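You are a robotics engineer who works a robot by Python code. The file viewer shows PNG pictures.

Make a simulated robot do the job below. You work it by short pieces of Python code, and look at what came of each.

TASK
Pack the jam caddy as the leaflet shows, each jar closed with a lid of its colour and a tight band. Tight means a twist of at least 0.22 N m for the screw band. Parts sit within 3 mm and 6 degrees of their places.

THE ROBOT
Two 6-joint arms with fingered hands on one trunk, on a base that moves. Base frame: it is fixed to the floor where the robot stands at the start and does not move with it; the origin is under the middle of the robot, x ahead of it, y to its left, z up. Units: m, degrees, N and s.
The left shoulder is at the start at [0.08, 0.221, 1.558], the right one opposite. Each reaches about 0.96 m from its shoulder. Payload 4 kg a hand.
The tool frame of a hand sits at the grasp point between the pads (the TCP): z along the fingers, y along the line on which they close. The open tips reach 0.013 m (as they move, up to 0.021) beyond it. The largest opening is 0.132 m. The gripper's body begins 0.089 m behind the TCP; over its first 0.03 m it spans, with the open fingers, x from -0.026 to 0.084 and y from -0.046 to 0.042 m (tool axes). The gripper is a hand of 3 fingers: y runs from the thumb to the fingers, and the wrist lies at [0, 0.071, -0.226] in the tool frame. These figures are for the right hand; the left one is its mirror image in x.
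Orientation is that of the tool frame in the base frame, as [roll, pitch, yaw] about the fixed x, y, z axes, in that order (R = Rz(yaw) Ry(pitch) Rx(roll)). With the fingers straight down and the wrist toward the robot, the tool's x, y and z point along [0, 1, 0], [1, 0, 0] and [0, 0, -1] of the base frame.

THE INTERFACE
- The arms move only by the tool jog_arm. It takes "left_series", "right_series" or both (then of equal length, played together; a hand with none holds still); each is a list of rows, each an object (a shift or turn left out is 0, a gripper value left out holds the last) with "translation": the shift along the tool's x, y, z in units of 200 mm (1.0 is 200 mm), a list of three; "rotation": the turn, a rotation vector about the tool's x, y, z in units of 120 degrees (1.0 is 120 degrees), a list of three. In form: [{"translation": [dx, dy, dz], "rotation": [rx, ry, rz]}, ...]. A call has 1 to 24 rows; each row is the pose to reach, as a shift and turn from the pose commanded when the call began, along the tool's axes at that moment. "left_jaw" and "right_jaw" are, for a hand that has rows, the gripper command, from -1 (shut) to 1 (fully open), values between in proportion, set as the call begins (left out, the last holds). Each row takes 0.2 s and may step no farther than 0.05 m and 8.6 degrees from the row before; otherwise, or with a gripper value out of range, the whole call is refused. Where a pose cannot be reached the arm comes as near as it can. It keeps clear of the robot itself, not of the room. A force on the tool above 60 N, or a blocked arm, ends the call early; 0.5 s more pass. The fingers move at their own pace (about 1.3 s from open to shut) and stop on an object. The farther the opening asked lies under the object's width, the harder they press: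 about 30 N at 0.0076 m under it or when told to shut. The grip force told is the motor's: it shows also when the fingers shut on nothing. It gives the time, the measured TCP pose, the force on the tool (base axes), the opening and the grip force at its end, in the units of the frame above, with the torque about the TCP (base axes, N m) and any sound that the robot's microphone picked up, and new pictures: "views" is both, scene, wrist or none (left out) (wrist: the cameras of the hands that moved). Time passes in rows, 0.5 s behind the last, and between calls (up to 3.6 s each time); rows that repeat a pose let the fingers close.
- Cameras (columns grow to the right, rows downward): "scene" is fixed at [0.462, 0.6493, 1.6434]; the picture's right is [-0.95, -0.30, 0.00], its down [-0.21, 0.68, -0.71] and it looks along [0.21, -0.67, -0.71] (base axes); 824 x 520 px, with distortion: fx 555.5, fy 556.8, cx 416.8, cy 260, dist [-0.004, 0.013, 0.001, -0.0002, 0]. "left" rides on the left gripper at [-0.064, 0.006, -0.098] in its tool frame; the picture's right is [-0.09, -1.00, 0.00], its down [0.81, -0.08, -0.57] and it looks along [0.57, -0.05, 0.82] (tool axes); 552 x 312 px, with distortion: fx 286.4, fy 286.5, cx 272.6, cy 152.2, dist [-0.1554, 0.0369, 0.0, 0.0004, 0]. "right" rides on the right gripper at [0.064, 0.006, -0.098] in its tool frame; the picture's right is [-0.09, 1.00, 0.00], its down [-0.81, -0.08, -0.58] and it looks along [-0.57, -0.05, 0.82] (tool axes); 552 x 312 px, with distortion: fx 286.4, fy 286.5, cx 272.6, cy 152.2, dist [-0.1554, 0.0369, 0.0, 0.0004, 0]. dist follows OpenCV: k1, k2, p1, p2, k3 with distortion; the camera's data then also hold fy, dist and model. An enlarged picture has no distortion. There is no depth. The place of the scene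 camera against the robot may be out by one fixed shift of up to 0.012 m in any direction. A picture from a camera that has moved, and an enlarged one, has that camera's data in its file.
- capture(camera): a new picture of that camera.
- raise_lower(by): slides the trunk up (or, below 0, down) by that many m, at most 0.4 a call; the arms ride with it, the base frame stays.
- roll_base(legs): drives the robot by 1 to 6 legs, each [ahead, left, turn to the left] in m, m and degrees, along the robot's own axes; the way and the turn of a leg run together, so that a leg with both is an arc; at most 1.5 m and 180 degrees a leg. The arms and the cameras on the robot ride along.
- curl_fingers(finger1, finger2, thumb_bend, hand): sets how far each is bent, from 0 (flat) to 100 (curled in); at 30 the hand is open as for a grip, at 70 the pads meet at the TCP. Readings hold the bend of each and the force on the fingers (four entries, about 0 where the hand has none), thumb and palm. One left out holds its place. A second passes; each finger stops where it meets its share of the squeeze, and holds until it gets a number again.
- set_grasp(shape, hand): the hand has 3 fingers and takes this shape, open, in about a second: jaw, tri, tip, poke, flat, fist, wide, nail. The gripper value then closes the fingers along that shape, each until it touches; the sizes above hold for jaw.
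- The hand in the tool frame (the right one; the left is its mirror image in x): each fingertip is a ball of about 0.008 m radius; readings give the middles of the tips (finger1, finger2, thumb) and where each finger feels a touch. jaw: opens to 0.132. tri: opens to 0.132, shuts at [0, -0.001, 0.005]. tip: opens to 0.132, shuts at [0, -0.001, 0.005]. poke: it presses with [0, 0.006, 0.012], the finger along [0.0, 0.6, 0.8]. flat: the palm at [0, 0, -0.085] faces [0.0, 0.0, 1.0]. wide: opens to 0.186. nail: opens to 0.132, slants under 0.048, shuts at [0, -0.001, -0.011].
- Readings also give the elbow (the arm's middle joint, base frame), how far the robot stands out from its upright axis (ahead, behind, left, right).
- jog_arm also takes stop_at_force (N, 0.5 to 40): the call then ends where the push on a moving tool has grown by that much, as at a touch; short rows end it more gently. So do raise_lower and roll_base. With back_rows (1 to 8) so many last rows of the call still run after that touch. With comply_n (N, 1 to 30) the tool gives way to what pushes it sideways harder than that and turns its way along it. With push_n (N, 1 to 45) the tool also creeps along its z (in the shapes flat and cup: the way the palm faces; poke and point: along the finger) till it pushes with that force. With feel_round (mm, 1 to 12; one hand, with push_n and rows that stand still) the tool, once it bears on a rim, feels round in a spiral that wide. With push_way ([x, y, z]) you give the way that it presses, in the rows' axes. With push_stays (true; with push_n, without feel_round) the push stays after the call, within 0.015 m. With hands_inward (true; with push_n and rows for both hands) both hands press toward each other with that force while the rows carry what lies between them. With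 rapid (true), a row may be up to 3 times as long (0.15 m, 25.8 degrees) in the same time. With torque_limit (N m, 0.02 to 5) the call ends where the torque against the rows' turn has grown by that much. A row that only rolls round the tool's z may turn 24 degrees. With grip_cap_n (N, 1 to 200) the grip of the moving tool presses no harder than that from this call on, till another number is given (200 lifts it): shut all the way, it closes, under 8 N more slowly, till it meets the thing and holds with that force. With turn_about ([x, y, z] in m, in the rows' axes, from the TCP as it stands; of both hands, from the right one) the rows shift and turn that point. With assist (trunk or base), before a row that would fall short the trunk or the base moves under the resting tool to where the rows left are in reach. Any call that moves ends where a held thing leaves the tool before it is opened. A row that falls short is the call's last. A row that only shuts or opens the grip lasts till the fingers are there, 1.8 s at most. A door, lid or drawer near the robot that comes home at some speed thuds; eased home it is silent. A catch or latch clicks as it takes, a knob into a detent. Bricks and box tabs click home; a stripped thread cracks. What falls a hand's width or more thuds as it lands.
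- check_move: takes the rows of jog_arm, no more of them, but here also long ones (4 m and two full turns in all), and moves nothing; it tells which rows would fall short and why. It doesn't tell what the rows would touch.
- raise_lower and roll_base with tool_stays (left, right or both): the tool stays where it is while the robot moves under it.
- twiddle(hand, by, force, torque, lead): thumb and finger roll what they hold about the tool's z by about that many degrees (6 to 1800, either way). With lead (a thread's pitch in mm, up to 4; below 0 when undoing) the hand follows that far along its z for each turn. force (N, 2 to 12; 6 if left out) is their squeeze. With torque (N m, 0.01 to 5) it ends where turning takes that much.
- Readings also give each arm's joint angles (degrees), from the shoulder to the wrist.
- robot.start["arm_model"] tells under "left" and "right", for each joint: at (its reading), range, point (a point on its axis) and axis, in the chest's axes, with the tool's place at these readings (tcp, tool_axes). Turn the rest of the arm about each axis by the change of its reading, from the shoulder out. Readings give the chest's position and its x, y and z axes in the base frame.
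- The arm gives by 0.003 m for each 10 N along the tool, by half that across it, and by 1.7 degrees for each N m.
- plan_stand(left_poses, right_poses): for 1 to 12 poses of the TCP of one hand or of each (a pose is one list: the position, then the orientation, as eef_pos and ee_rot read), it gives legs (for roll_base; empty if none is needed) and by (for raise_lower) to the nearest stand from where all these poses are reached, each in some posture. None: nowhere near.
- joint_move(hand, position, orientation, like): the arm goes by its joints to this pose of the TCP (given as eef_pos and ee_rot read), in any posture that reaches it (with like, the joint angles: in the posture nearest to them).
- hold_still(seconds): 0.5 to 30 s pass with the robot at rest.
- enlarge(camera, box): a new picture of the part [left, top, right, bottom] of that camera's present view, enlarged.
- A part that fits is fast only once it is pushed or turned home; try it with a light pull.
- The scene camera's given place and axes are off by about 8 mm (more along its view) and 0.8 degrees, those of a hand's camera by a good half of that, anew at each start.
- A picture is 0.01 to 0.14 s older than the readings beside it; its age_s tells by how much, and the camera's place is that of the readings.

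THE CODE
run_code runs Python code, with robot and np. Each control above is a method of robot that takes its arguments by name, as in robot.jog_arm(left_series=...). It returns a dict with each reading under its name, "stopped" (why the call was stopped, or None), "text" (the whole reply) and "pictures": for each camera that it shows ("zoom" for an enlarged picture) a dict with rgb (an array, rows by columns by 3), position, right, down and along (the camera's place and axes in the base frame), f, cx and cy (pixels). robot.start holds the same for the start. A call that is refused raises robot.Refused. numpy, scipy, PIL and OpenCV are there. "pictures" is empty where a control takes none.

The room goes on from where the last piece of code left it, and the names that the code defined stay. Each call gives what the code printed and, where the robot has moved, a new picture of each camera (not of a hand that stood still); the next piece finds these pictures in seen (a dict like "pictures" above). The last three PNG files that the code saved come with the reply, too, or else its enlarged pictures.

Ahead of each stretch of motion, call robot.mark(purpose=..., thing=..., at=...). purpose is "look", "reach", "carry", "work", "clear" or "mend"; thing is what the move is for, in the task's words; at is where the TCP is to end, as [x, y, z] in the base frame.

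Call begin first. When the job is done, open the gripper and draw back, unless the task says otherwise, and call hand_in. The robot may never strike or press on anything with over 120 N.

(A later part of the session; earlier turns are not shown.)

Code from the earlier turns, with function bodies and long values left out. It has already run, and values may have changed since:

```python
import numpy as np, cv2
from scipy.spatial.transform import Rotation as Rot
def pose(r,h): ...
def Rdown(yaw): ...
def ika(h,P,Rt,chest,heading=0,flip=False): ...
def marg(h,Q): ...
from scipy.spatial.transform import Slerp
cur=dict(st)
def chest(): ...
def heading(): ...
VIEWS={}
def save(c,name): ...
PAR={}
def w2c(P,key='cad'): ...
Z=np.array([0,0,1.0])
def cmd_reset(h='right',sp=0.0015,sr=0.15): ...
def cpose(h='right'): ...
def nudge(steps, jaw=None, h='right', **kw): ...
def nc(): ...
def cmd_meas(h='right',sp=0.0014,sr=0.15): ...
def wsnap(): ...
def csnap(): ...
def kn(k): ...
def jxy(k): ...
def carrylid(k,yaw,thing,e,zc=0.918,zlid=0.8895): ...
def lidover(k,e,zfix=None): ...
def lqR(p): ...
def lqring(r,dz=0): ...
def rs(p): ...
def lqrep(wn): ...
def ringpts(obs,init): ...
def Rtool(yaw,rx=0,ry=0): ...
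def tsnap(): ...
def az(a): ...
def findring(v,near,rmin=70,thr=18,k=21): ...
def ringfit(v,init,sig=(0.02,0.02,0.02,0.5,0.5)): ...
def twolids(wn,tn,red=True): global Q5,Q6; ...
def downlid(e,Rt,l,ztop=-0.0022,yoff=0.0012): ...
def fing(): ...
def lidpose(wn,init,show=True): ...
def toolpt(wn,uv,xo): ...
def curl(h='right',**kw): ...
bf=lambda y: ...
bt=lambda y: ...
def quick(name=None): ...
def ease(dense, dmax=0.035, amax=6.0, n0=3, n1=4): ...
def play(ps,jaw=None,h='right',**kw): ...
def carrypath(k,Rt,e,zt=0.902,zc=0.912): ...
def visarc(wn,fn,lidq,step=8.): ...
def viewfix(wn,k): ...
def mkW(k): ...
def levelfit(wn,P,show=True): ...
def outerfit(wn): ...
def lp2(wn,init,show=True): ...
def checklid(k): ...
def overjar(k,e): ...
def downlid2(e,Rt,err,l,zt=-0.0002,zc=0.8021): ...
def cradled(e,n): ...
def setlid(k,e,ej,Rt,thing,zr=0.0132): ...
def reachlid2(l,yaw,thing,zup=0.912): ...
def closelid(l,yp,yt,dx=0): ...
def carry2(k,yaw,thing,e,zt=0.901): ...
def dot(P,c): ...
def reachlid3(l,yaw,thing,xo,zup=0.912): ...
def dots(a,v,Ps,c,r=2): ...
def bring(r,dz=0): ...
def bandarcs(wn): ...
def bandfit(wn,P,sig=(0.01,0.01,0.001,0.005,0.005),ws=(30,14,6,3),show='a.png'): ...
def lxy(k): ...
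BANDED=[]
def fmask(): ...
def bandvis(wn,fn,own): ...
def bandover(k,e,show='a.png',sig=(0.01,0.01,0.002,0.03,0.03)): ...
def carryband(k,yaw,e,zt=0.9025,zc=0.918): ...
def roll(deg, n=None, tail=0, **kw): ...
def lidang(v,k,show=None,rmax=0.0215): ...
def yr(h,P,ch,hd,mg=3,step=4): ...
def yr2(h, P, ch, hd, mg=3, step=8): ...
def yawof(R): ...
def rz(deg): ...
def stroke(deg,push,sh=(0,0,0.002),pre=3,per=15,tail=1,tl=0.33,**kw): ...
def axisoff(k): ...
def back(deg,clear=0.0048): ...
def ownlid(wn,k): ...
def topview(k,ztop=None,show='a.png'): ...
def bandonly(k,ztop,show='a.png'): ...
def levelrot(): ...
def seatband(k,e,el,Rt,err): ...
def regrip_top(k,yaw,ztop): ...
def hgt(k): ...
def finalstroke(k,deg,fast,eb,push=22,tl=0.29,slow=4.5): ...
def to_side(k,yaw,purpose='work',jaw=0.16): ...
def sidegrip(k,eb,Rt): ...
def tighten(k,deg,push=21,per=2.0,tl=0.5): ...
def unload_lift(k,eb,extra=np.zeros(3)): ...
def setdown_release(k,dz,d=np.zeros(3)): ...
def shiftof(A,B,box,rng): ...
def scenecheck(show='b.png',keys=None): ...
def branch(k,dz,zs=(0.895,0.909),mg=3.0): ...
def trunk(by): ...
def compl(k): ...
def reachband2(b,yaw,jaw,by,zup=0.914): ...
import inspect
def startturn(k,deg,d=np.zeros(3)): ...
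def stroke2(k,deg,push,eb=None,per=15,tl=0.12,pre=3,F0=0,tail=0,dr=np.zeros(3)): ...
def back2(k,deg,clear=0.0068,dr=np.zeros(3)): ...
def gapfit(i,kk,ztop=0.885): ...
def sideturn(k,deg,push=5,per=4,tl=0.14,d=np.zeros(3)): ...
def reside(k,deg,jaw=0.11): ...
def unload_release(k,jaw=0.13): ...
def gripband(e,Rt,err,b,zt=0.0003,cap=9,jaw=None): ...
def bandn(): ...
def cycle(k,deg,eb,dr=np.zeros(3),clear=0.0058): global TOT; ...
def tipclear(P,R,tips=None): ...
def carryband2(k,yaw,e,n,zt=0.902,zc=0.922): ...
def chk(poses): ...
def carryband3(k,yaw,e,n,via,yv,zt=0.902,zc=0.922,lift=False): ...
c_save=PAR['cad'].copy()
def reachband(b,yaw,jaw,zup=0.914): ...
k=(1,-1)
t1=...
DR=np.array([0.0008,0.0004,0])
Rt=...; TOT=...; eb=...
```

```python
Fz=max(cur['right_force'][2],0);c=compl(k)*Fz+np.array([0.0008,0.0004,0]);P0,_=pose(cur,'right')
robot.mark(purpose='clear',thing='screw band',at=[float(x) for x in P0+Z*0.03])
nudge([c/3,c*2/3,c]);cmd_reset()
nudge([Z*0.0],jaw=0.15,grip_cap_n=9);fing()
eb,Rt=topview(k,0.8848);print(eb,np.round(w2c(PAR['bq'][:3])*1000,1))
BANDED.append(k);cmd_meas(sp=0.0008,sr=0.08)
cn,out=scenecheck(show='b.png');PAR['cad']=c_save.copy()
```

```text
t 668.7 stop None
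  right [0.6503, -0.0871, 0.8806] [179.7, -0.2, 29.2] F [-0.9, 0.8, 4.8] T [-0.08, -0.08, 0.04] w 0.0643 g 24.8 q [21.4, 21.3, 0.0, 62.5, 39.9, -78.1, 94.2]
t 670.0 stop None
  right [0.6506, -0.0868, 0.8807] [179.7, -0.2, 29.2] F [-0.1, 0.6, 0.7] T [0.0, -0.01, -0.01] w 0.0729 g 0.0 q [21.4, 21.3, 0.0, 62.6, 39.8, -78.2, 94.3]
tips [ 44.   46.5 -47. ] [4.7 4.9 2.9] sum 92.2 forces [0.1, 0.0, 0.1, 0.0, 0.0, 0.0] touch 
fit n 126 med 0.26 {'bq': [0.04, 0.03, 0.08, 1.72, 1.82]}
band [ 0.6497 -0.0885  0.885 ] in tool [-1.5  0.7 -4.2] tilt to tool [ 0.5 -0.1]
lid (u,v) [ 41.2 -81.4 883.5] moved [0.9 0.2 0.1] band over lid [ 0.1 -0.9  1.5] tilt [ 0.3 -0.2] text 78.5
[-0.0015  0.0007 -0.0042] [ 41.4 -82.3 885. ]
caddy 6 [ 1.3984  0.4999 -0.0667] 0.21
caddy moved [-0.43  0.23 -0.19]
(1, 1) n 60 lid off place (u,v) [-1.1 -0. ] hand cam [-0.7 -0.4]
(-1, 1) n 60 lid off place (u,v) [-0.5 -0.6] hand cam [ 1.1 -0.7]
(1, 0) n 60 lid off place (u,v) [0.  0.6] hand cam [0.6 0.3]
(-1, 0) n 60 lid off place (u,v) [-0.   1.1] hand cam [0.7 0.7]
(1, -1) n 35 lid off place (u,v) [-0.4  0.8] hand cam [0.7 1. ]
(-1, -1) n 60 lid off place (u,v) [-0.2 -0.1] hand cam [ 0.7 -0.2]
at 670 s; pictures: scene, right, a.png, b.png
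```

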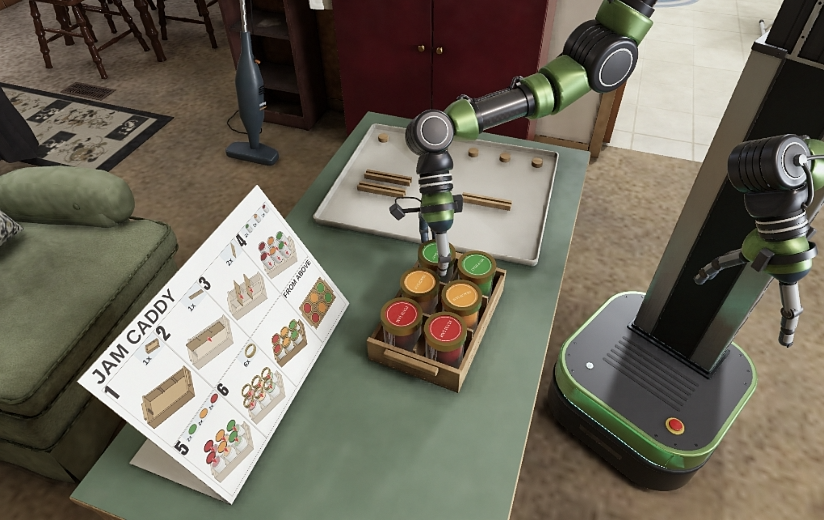

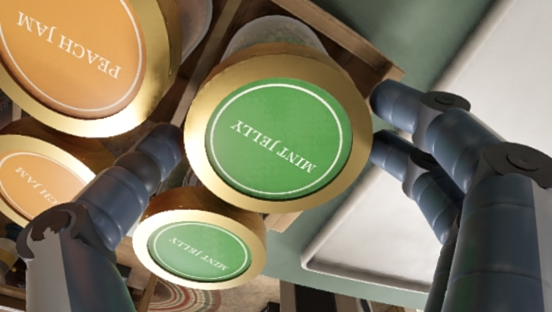

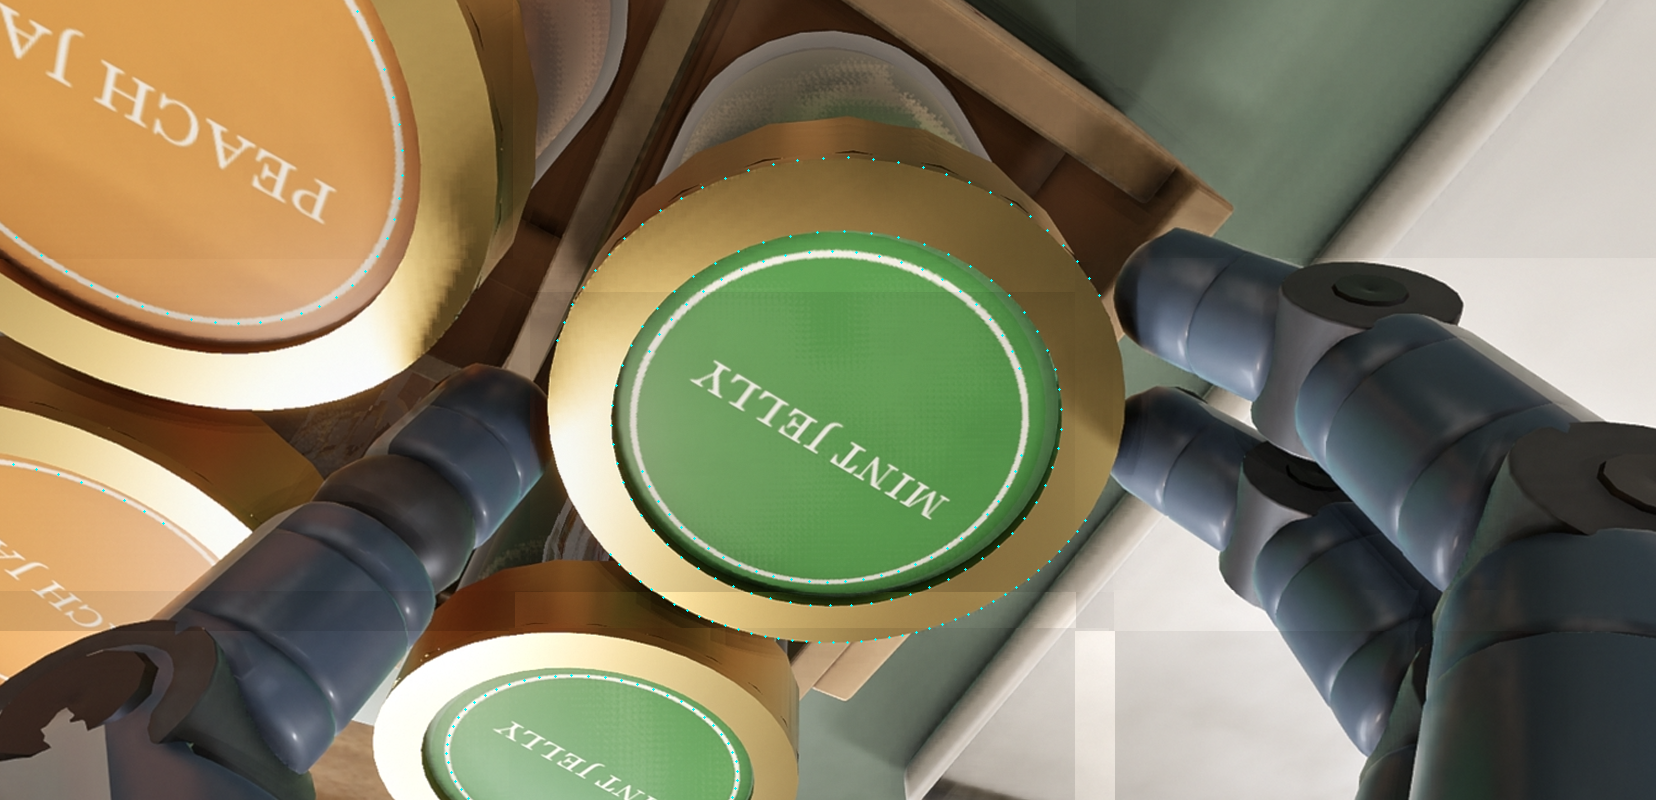

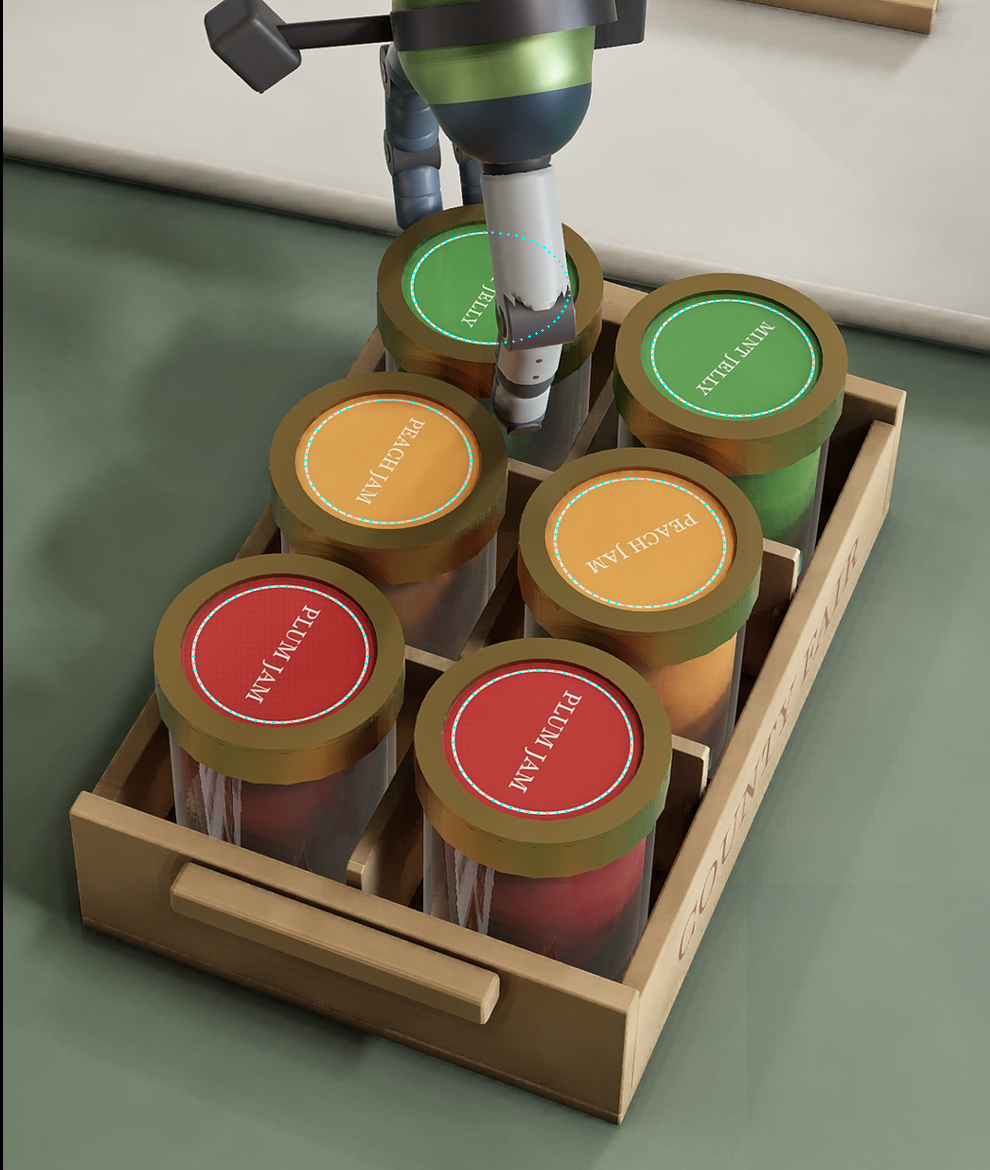

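```python
P0,R0=cpose();Pe=np.array([0.68,-0.30,0.98]);Re=Rdown(15)
up=[(P0+Z*h,R0) for h in (0.008,0.022,0.042)]
P1=P0+Z*0.042;sl=Slerp([0,1],Rot.from_matrix(np.array([R0,Re])))
away=[(P1+(Pe-P1)*f,sl(f).as_matrix()) for f in (0.1,0.27,0.45,0.63,0.8,0.93,1.0)]
tx=chk(up+away);print(tx);assert tx.startswith('every')
robot.mark(purpose='clear',thing='jam caddy',at=[float(x) for x in Pe])
play(up);play(away,jaw=1,grip_cap_n=200);fing()
cn,out=scenecheck(show='b.png');PAR['cad']=c_save.copy()
save(VIEWS[cn]['rgb'],'c.png')
```

```text
every row is in reach
right fingertips at the last pose, as now bent (base frame): [[0.702, -0.342, 0.972], [0.679, -0.349, 0.972], [0.667, -0.256, 0.974]]
t 671.2 stop None
  right [0.65, -0.0869, 0.9212] [-179.9, -0.1, 28.8] F [0.1, 1.2, -0.5] T [-0.03, -0.05, -0.03] w 0.075 g 0.0 q [21.6, 19.9, 0.0, 71.3, 39.5, -83.6, 99.2]
t 673.1 stop None
  right [0.677, -0.3015, 0.9776] [-179.9, 0.1, 14.7] F [-0.8, 0.9, -0.1] T [0.01, -0.02, 0.05] w 0.131 g 0.0 q [46.8, 5.8, 0.0, 99.9, 41.3, -101.9, 100.3]
tips [ 73.9  74.5 -74.7] [5.  4.7 4.2] sum 148.9 forces [0.0, 0.1, 0.0, 0.0, 0.0, 0.1] touch 
caddy 6 [ 1.3965  0.5007 -0.067 ] 0.21
caddy moved [-0.43  0.23 -0.19]
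(1, 1) n 60 lid off place (u,v) [-1.1 -0. ] hand cam [-0.7 -0.4]
(-1, 1) n 60 lid off place (u,v) [-0.5 -0.6] hand cam [ 1.1 -0.7]
(1, 0) n 60 lid off place (u,v) [0.1 0.6] hand cam [0.6 0.3]
(-1, 0) n 60 lid off place (u,v) [-0.   1.1] hand cam [0.7 0.7]
(1, -1) n 60 lid off place (u,v) [-0.4  0.8] hand cam [0.7 1. ]
(-1, -1) n 60 lid off place (u,v) [-0.2 -0.2] hand cam [ 0.7 -0.2]
at 673 s; pictures: scene, right, b.png, c.png
```

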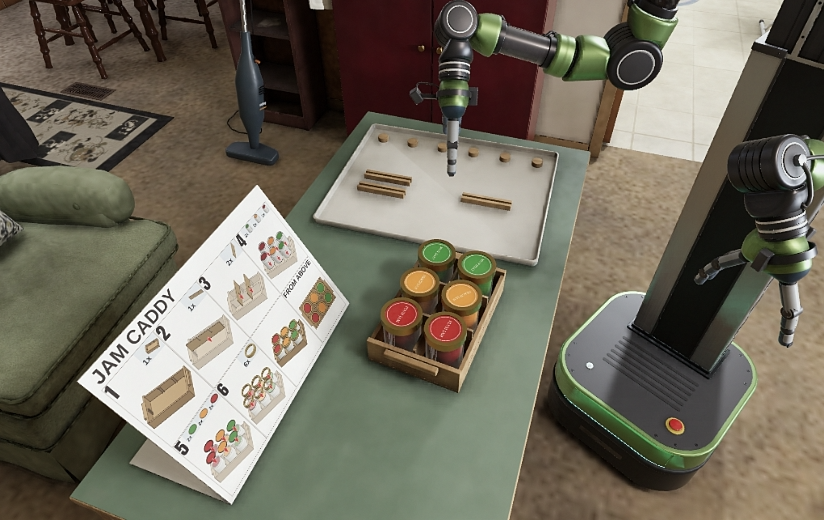

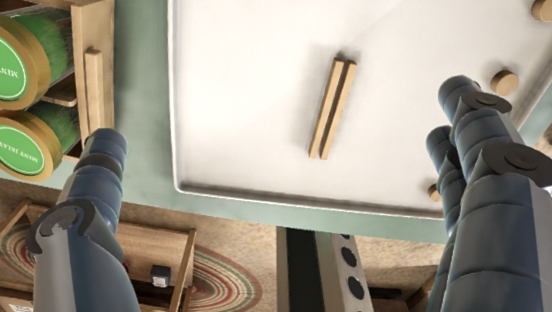

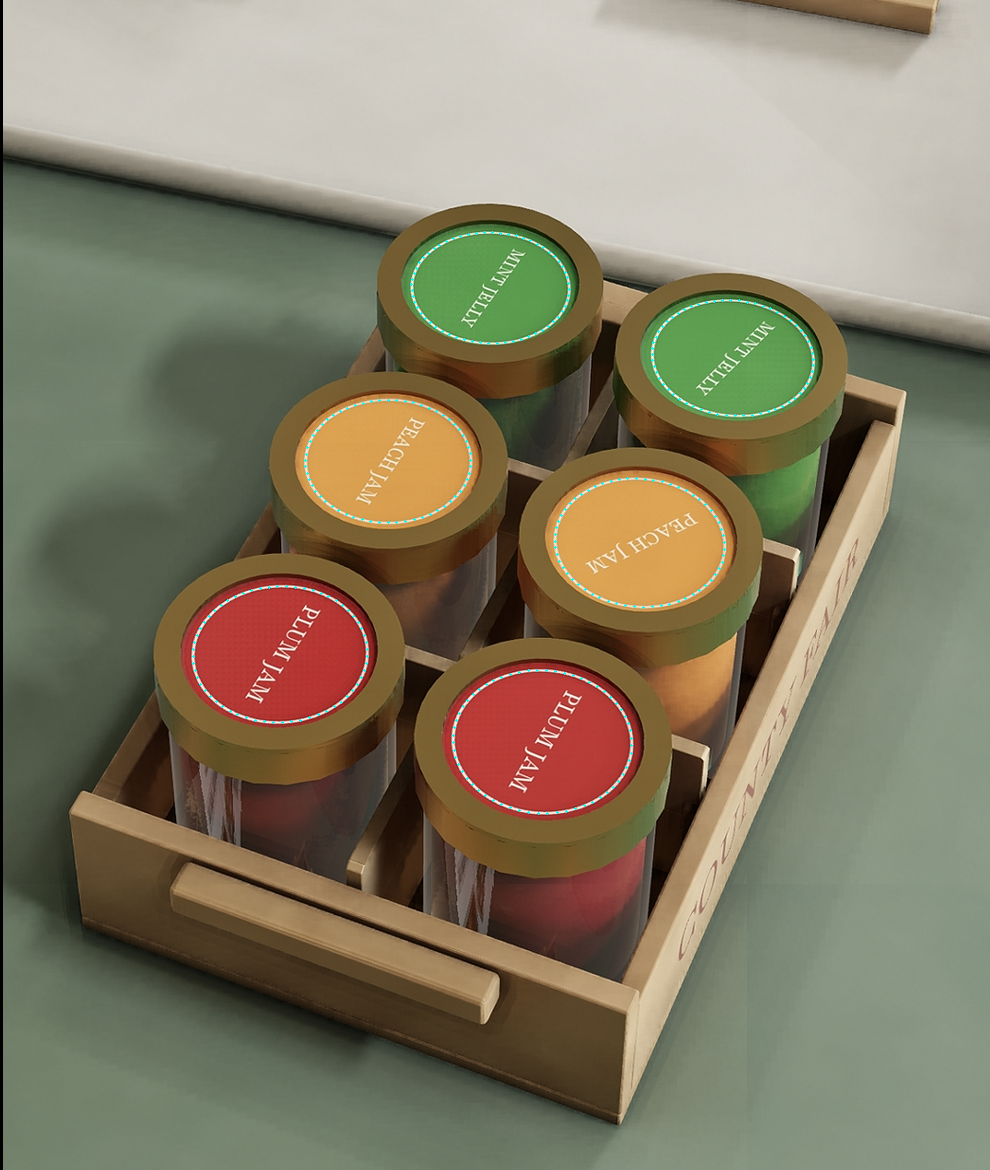

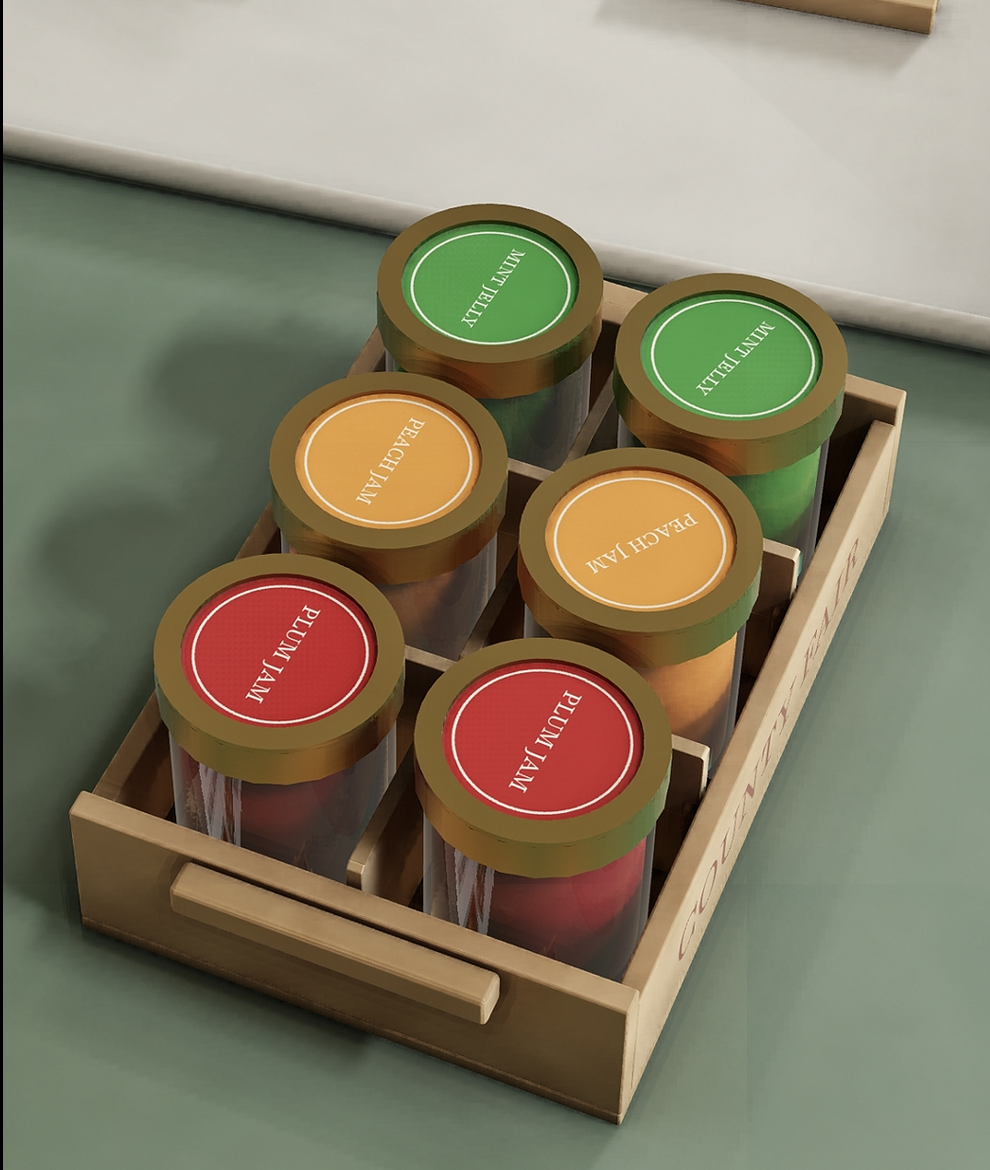

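```python
from PIL import Image
a=robot.enlarge(camera='scene',box=[215,195,365,345])['pictures']['zoom']['rgb']
b=robot.enlarge(camera='scene',box=[180,300,330,450])['pictures']['zoom']['rgb']
Image.fromarray(np.hstack([a,b[:a.shape[0]]]).astype(np.uint8)).resize((int((a.shape[1]+b.shape[1])*1.5),int(a.shape[0]*1.5)),Image.LANCZOS).save('d.png')
```

```text
at 673 s; pictures: none, as the robot has not moved
```

View /tmp/d.png

```text
The path /tmp/d.png does not exist. Please provide a valid path.
```

```python
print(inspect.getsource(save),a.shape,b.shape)
save(cv2.resize(np.hstack([a,b[:a.shape[0]]]).astype(np.uint8),None,fx=1.5,fy=1.5,interpolation=cv2.INTER_CUBIC),'b.png')
```

```text
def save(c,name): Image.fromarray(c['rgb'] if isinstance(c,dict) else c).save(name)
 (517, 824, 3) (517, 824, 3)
at 673 s; pictures: none, as the robot has not moved
```

```python
import os
print(os.getcwd(),[f for f in os.listdir('.') if f in('b.png','d.png')])
save(a,'a.png');save(b,'c.png')
```

```text
/workdir/runs/start0 ['d.png', 'b.png']
at 673 s; pictures: a.png, c.png
```

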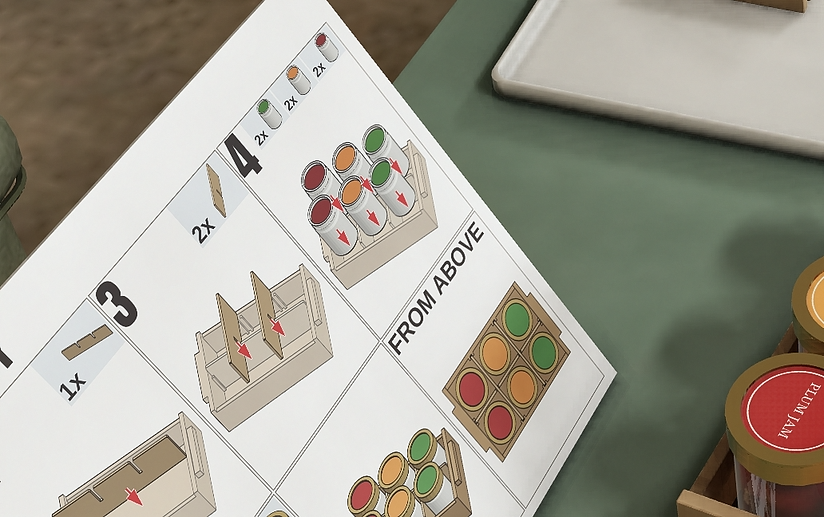

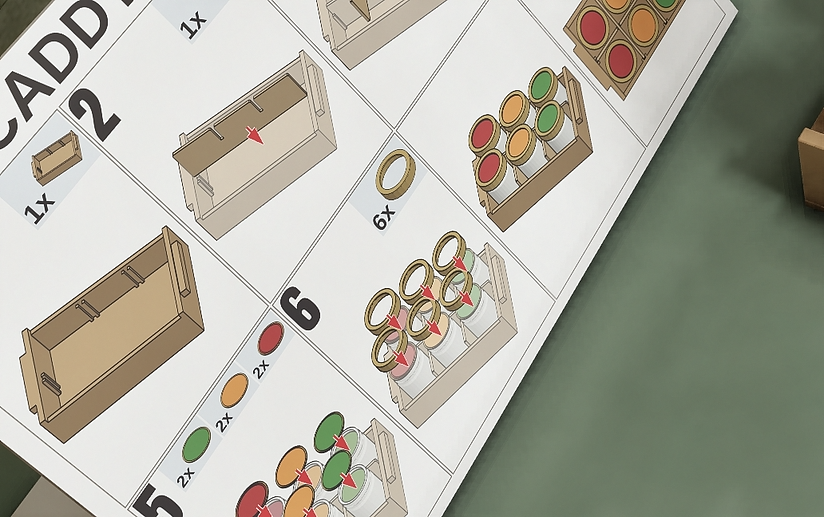

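Request:
hand_in()

```text
Handed in.
```

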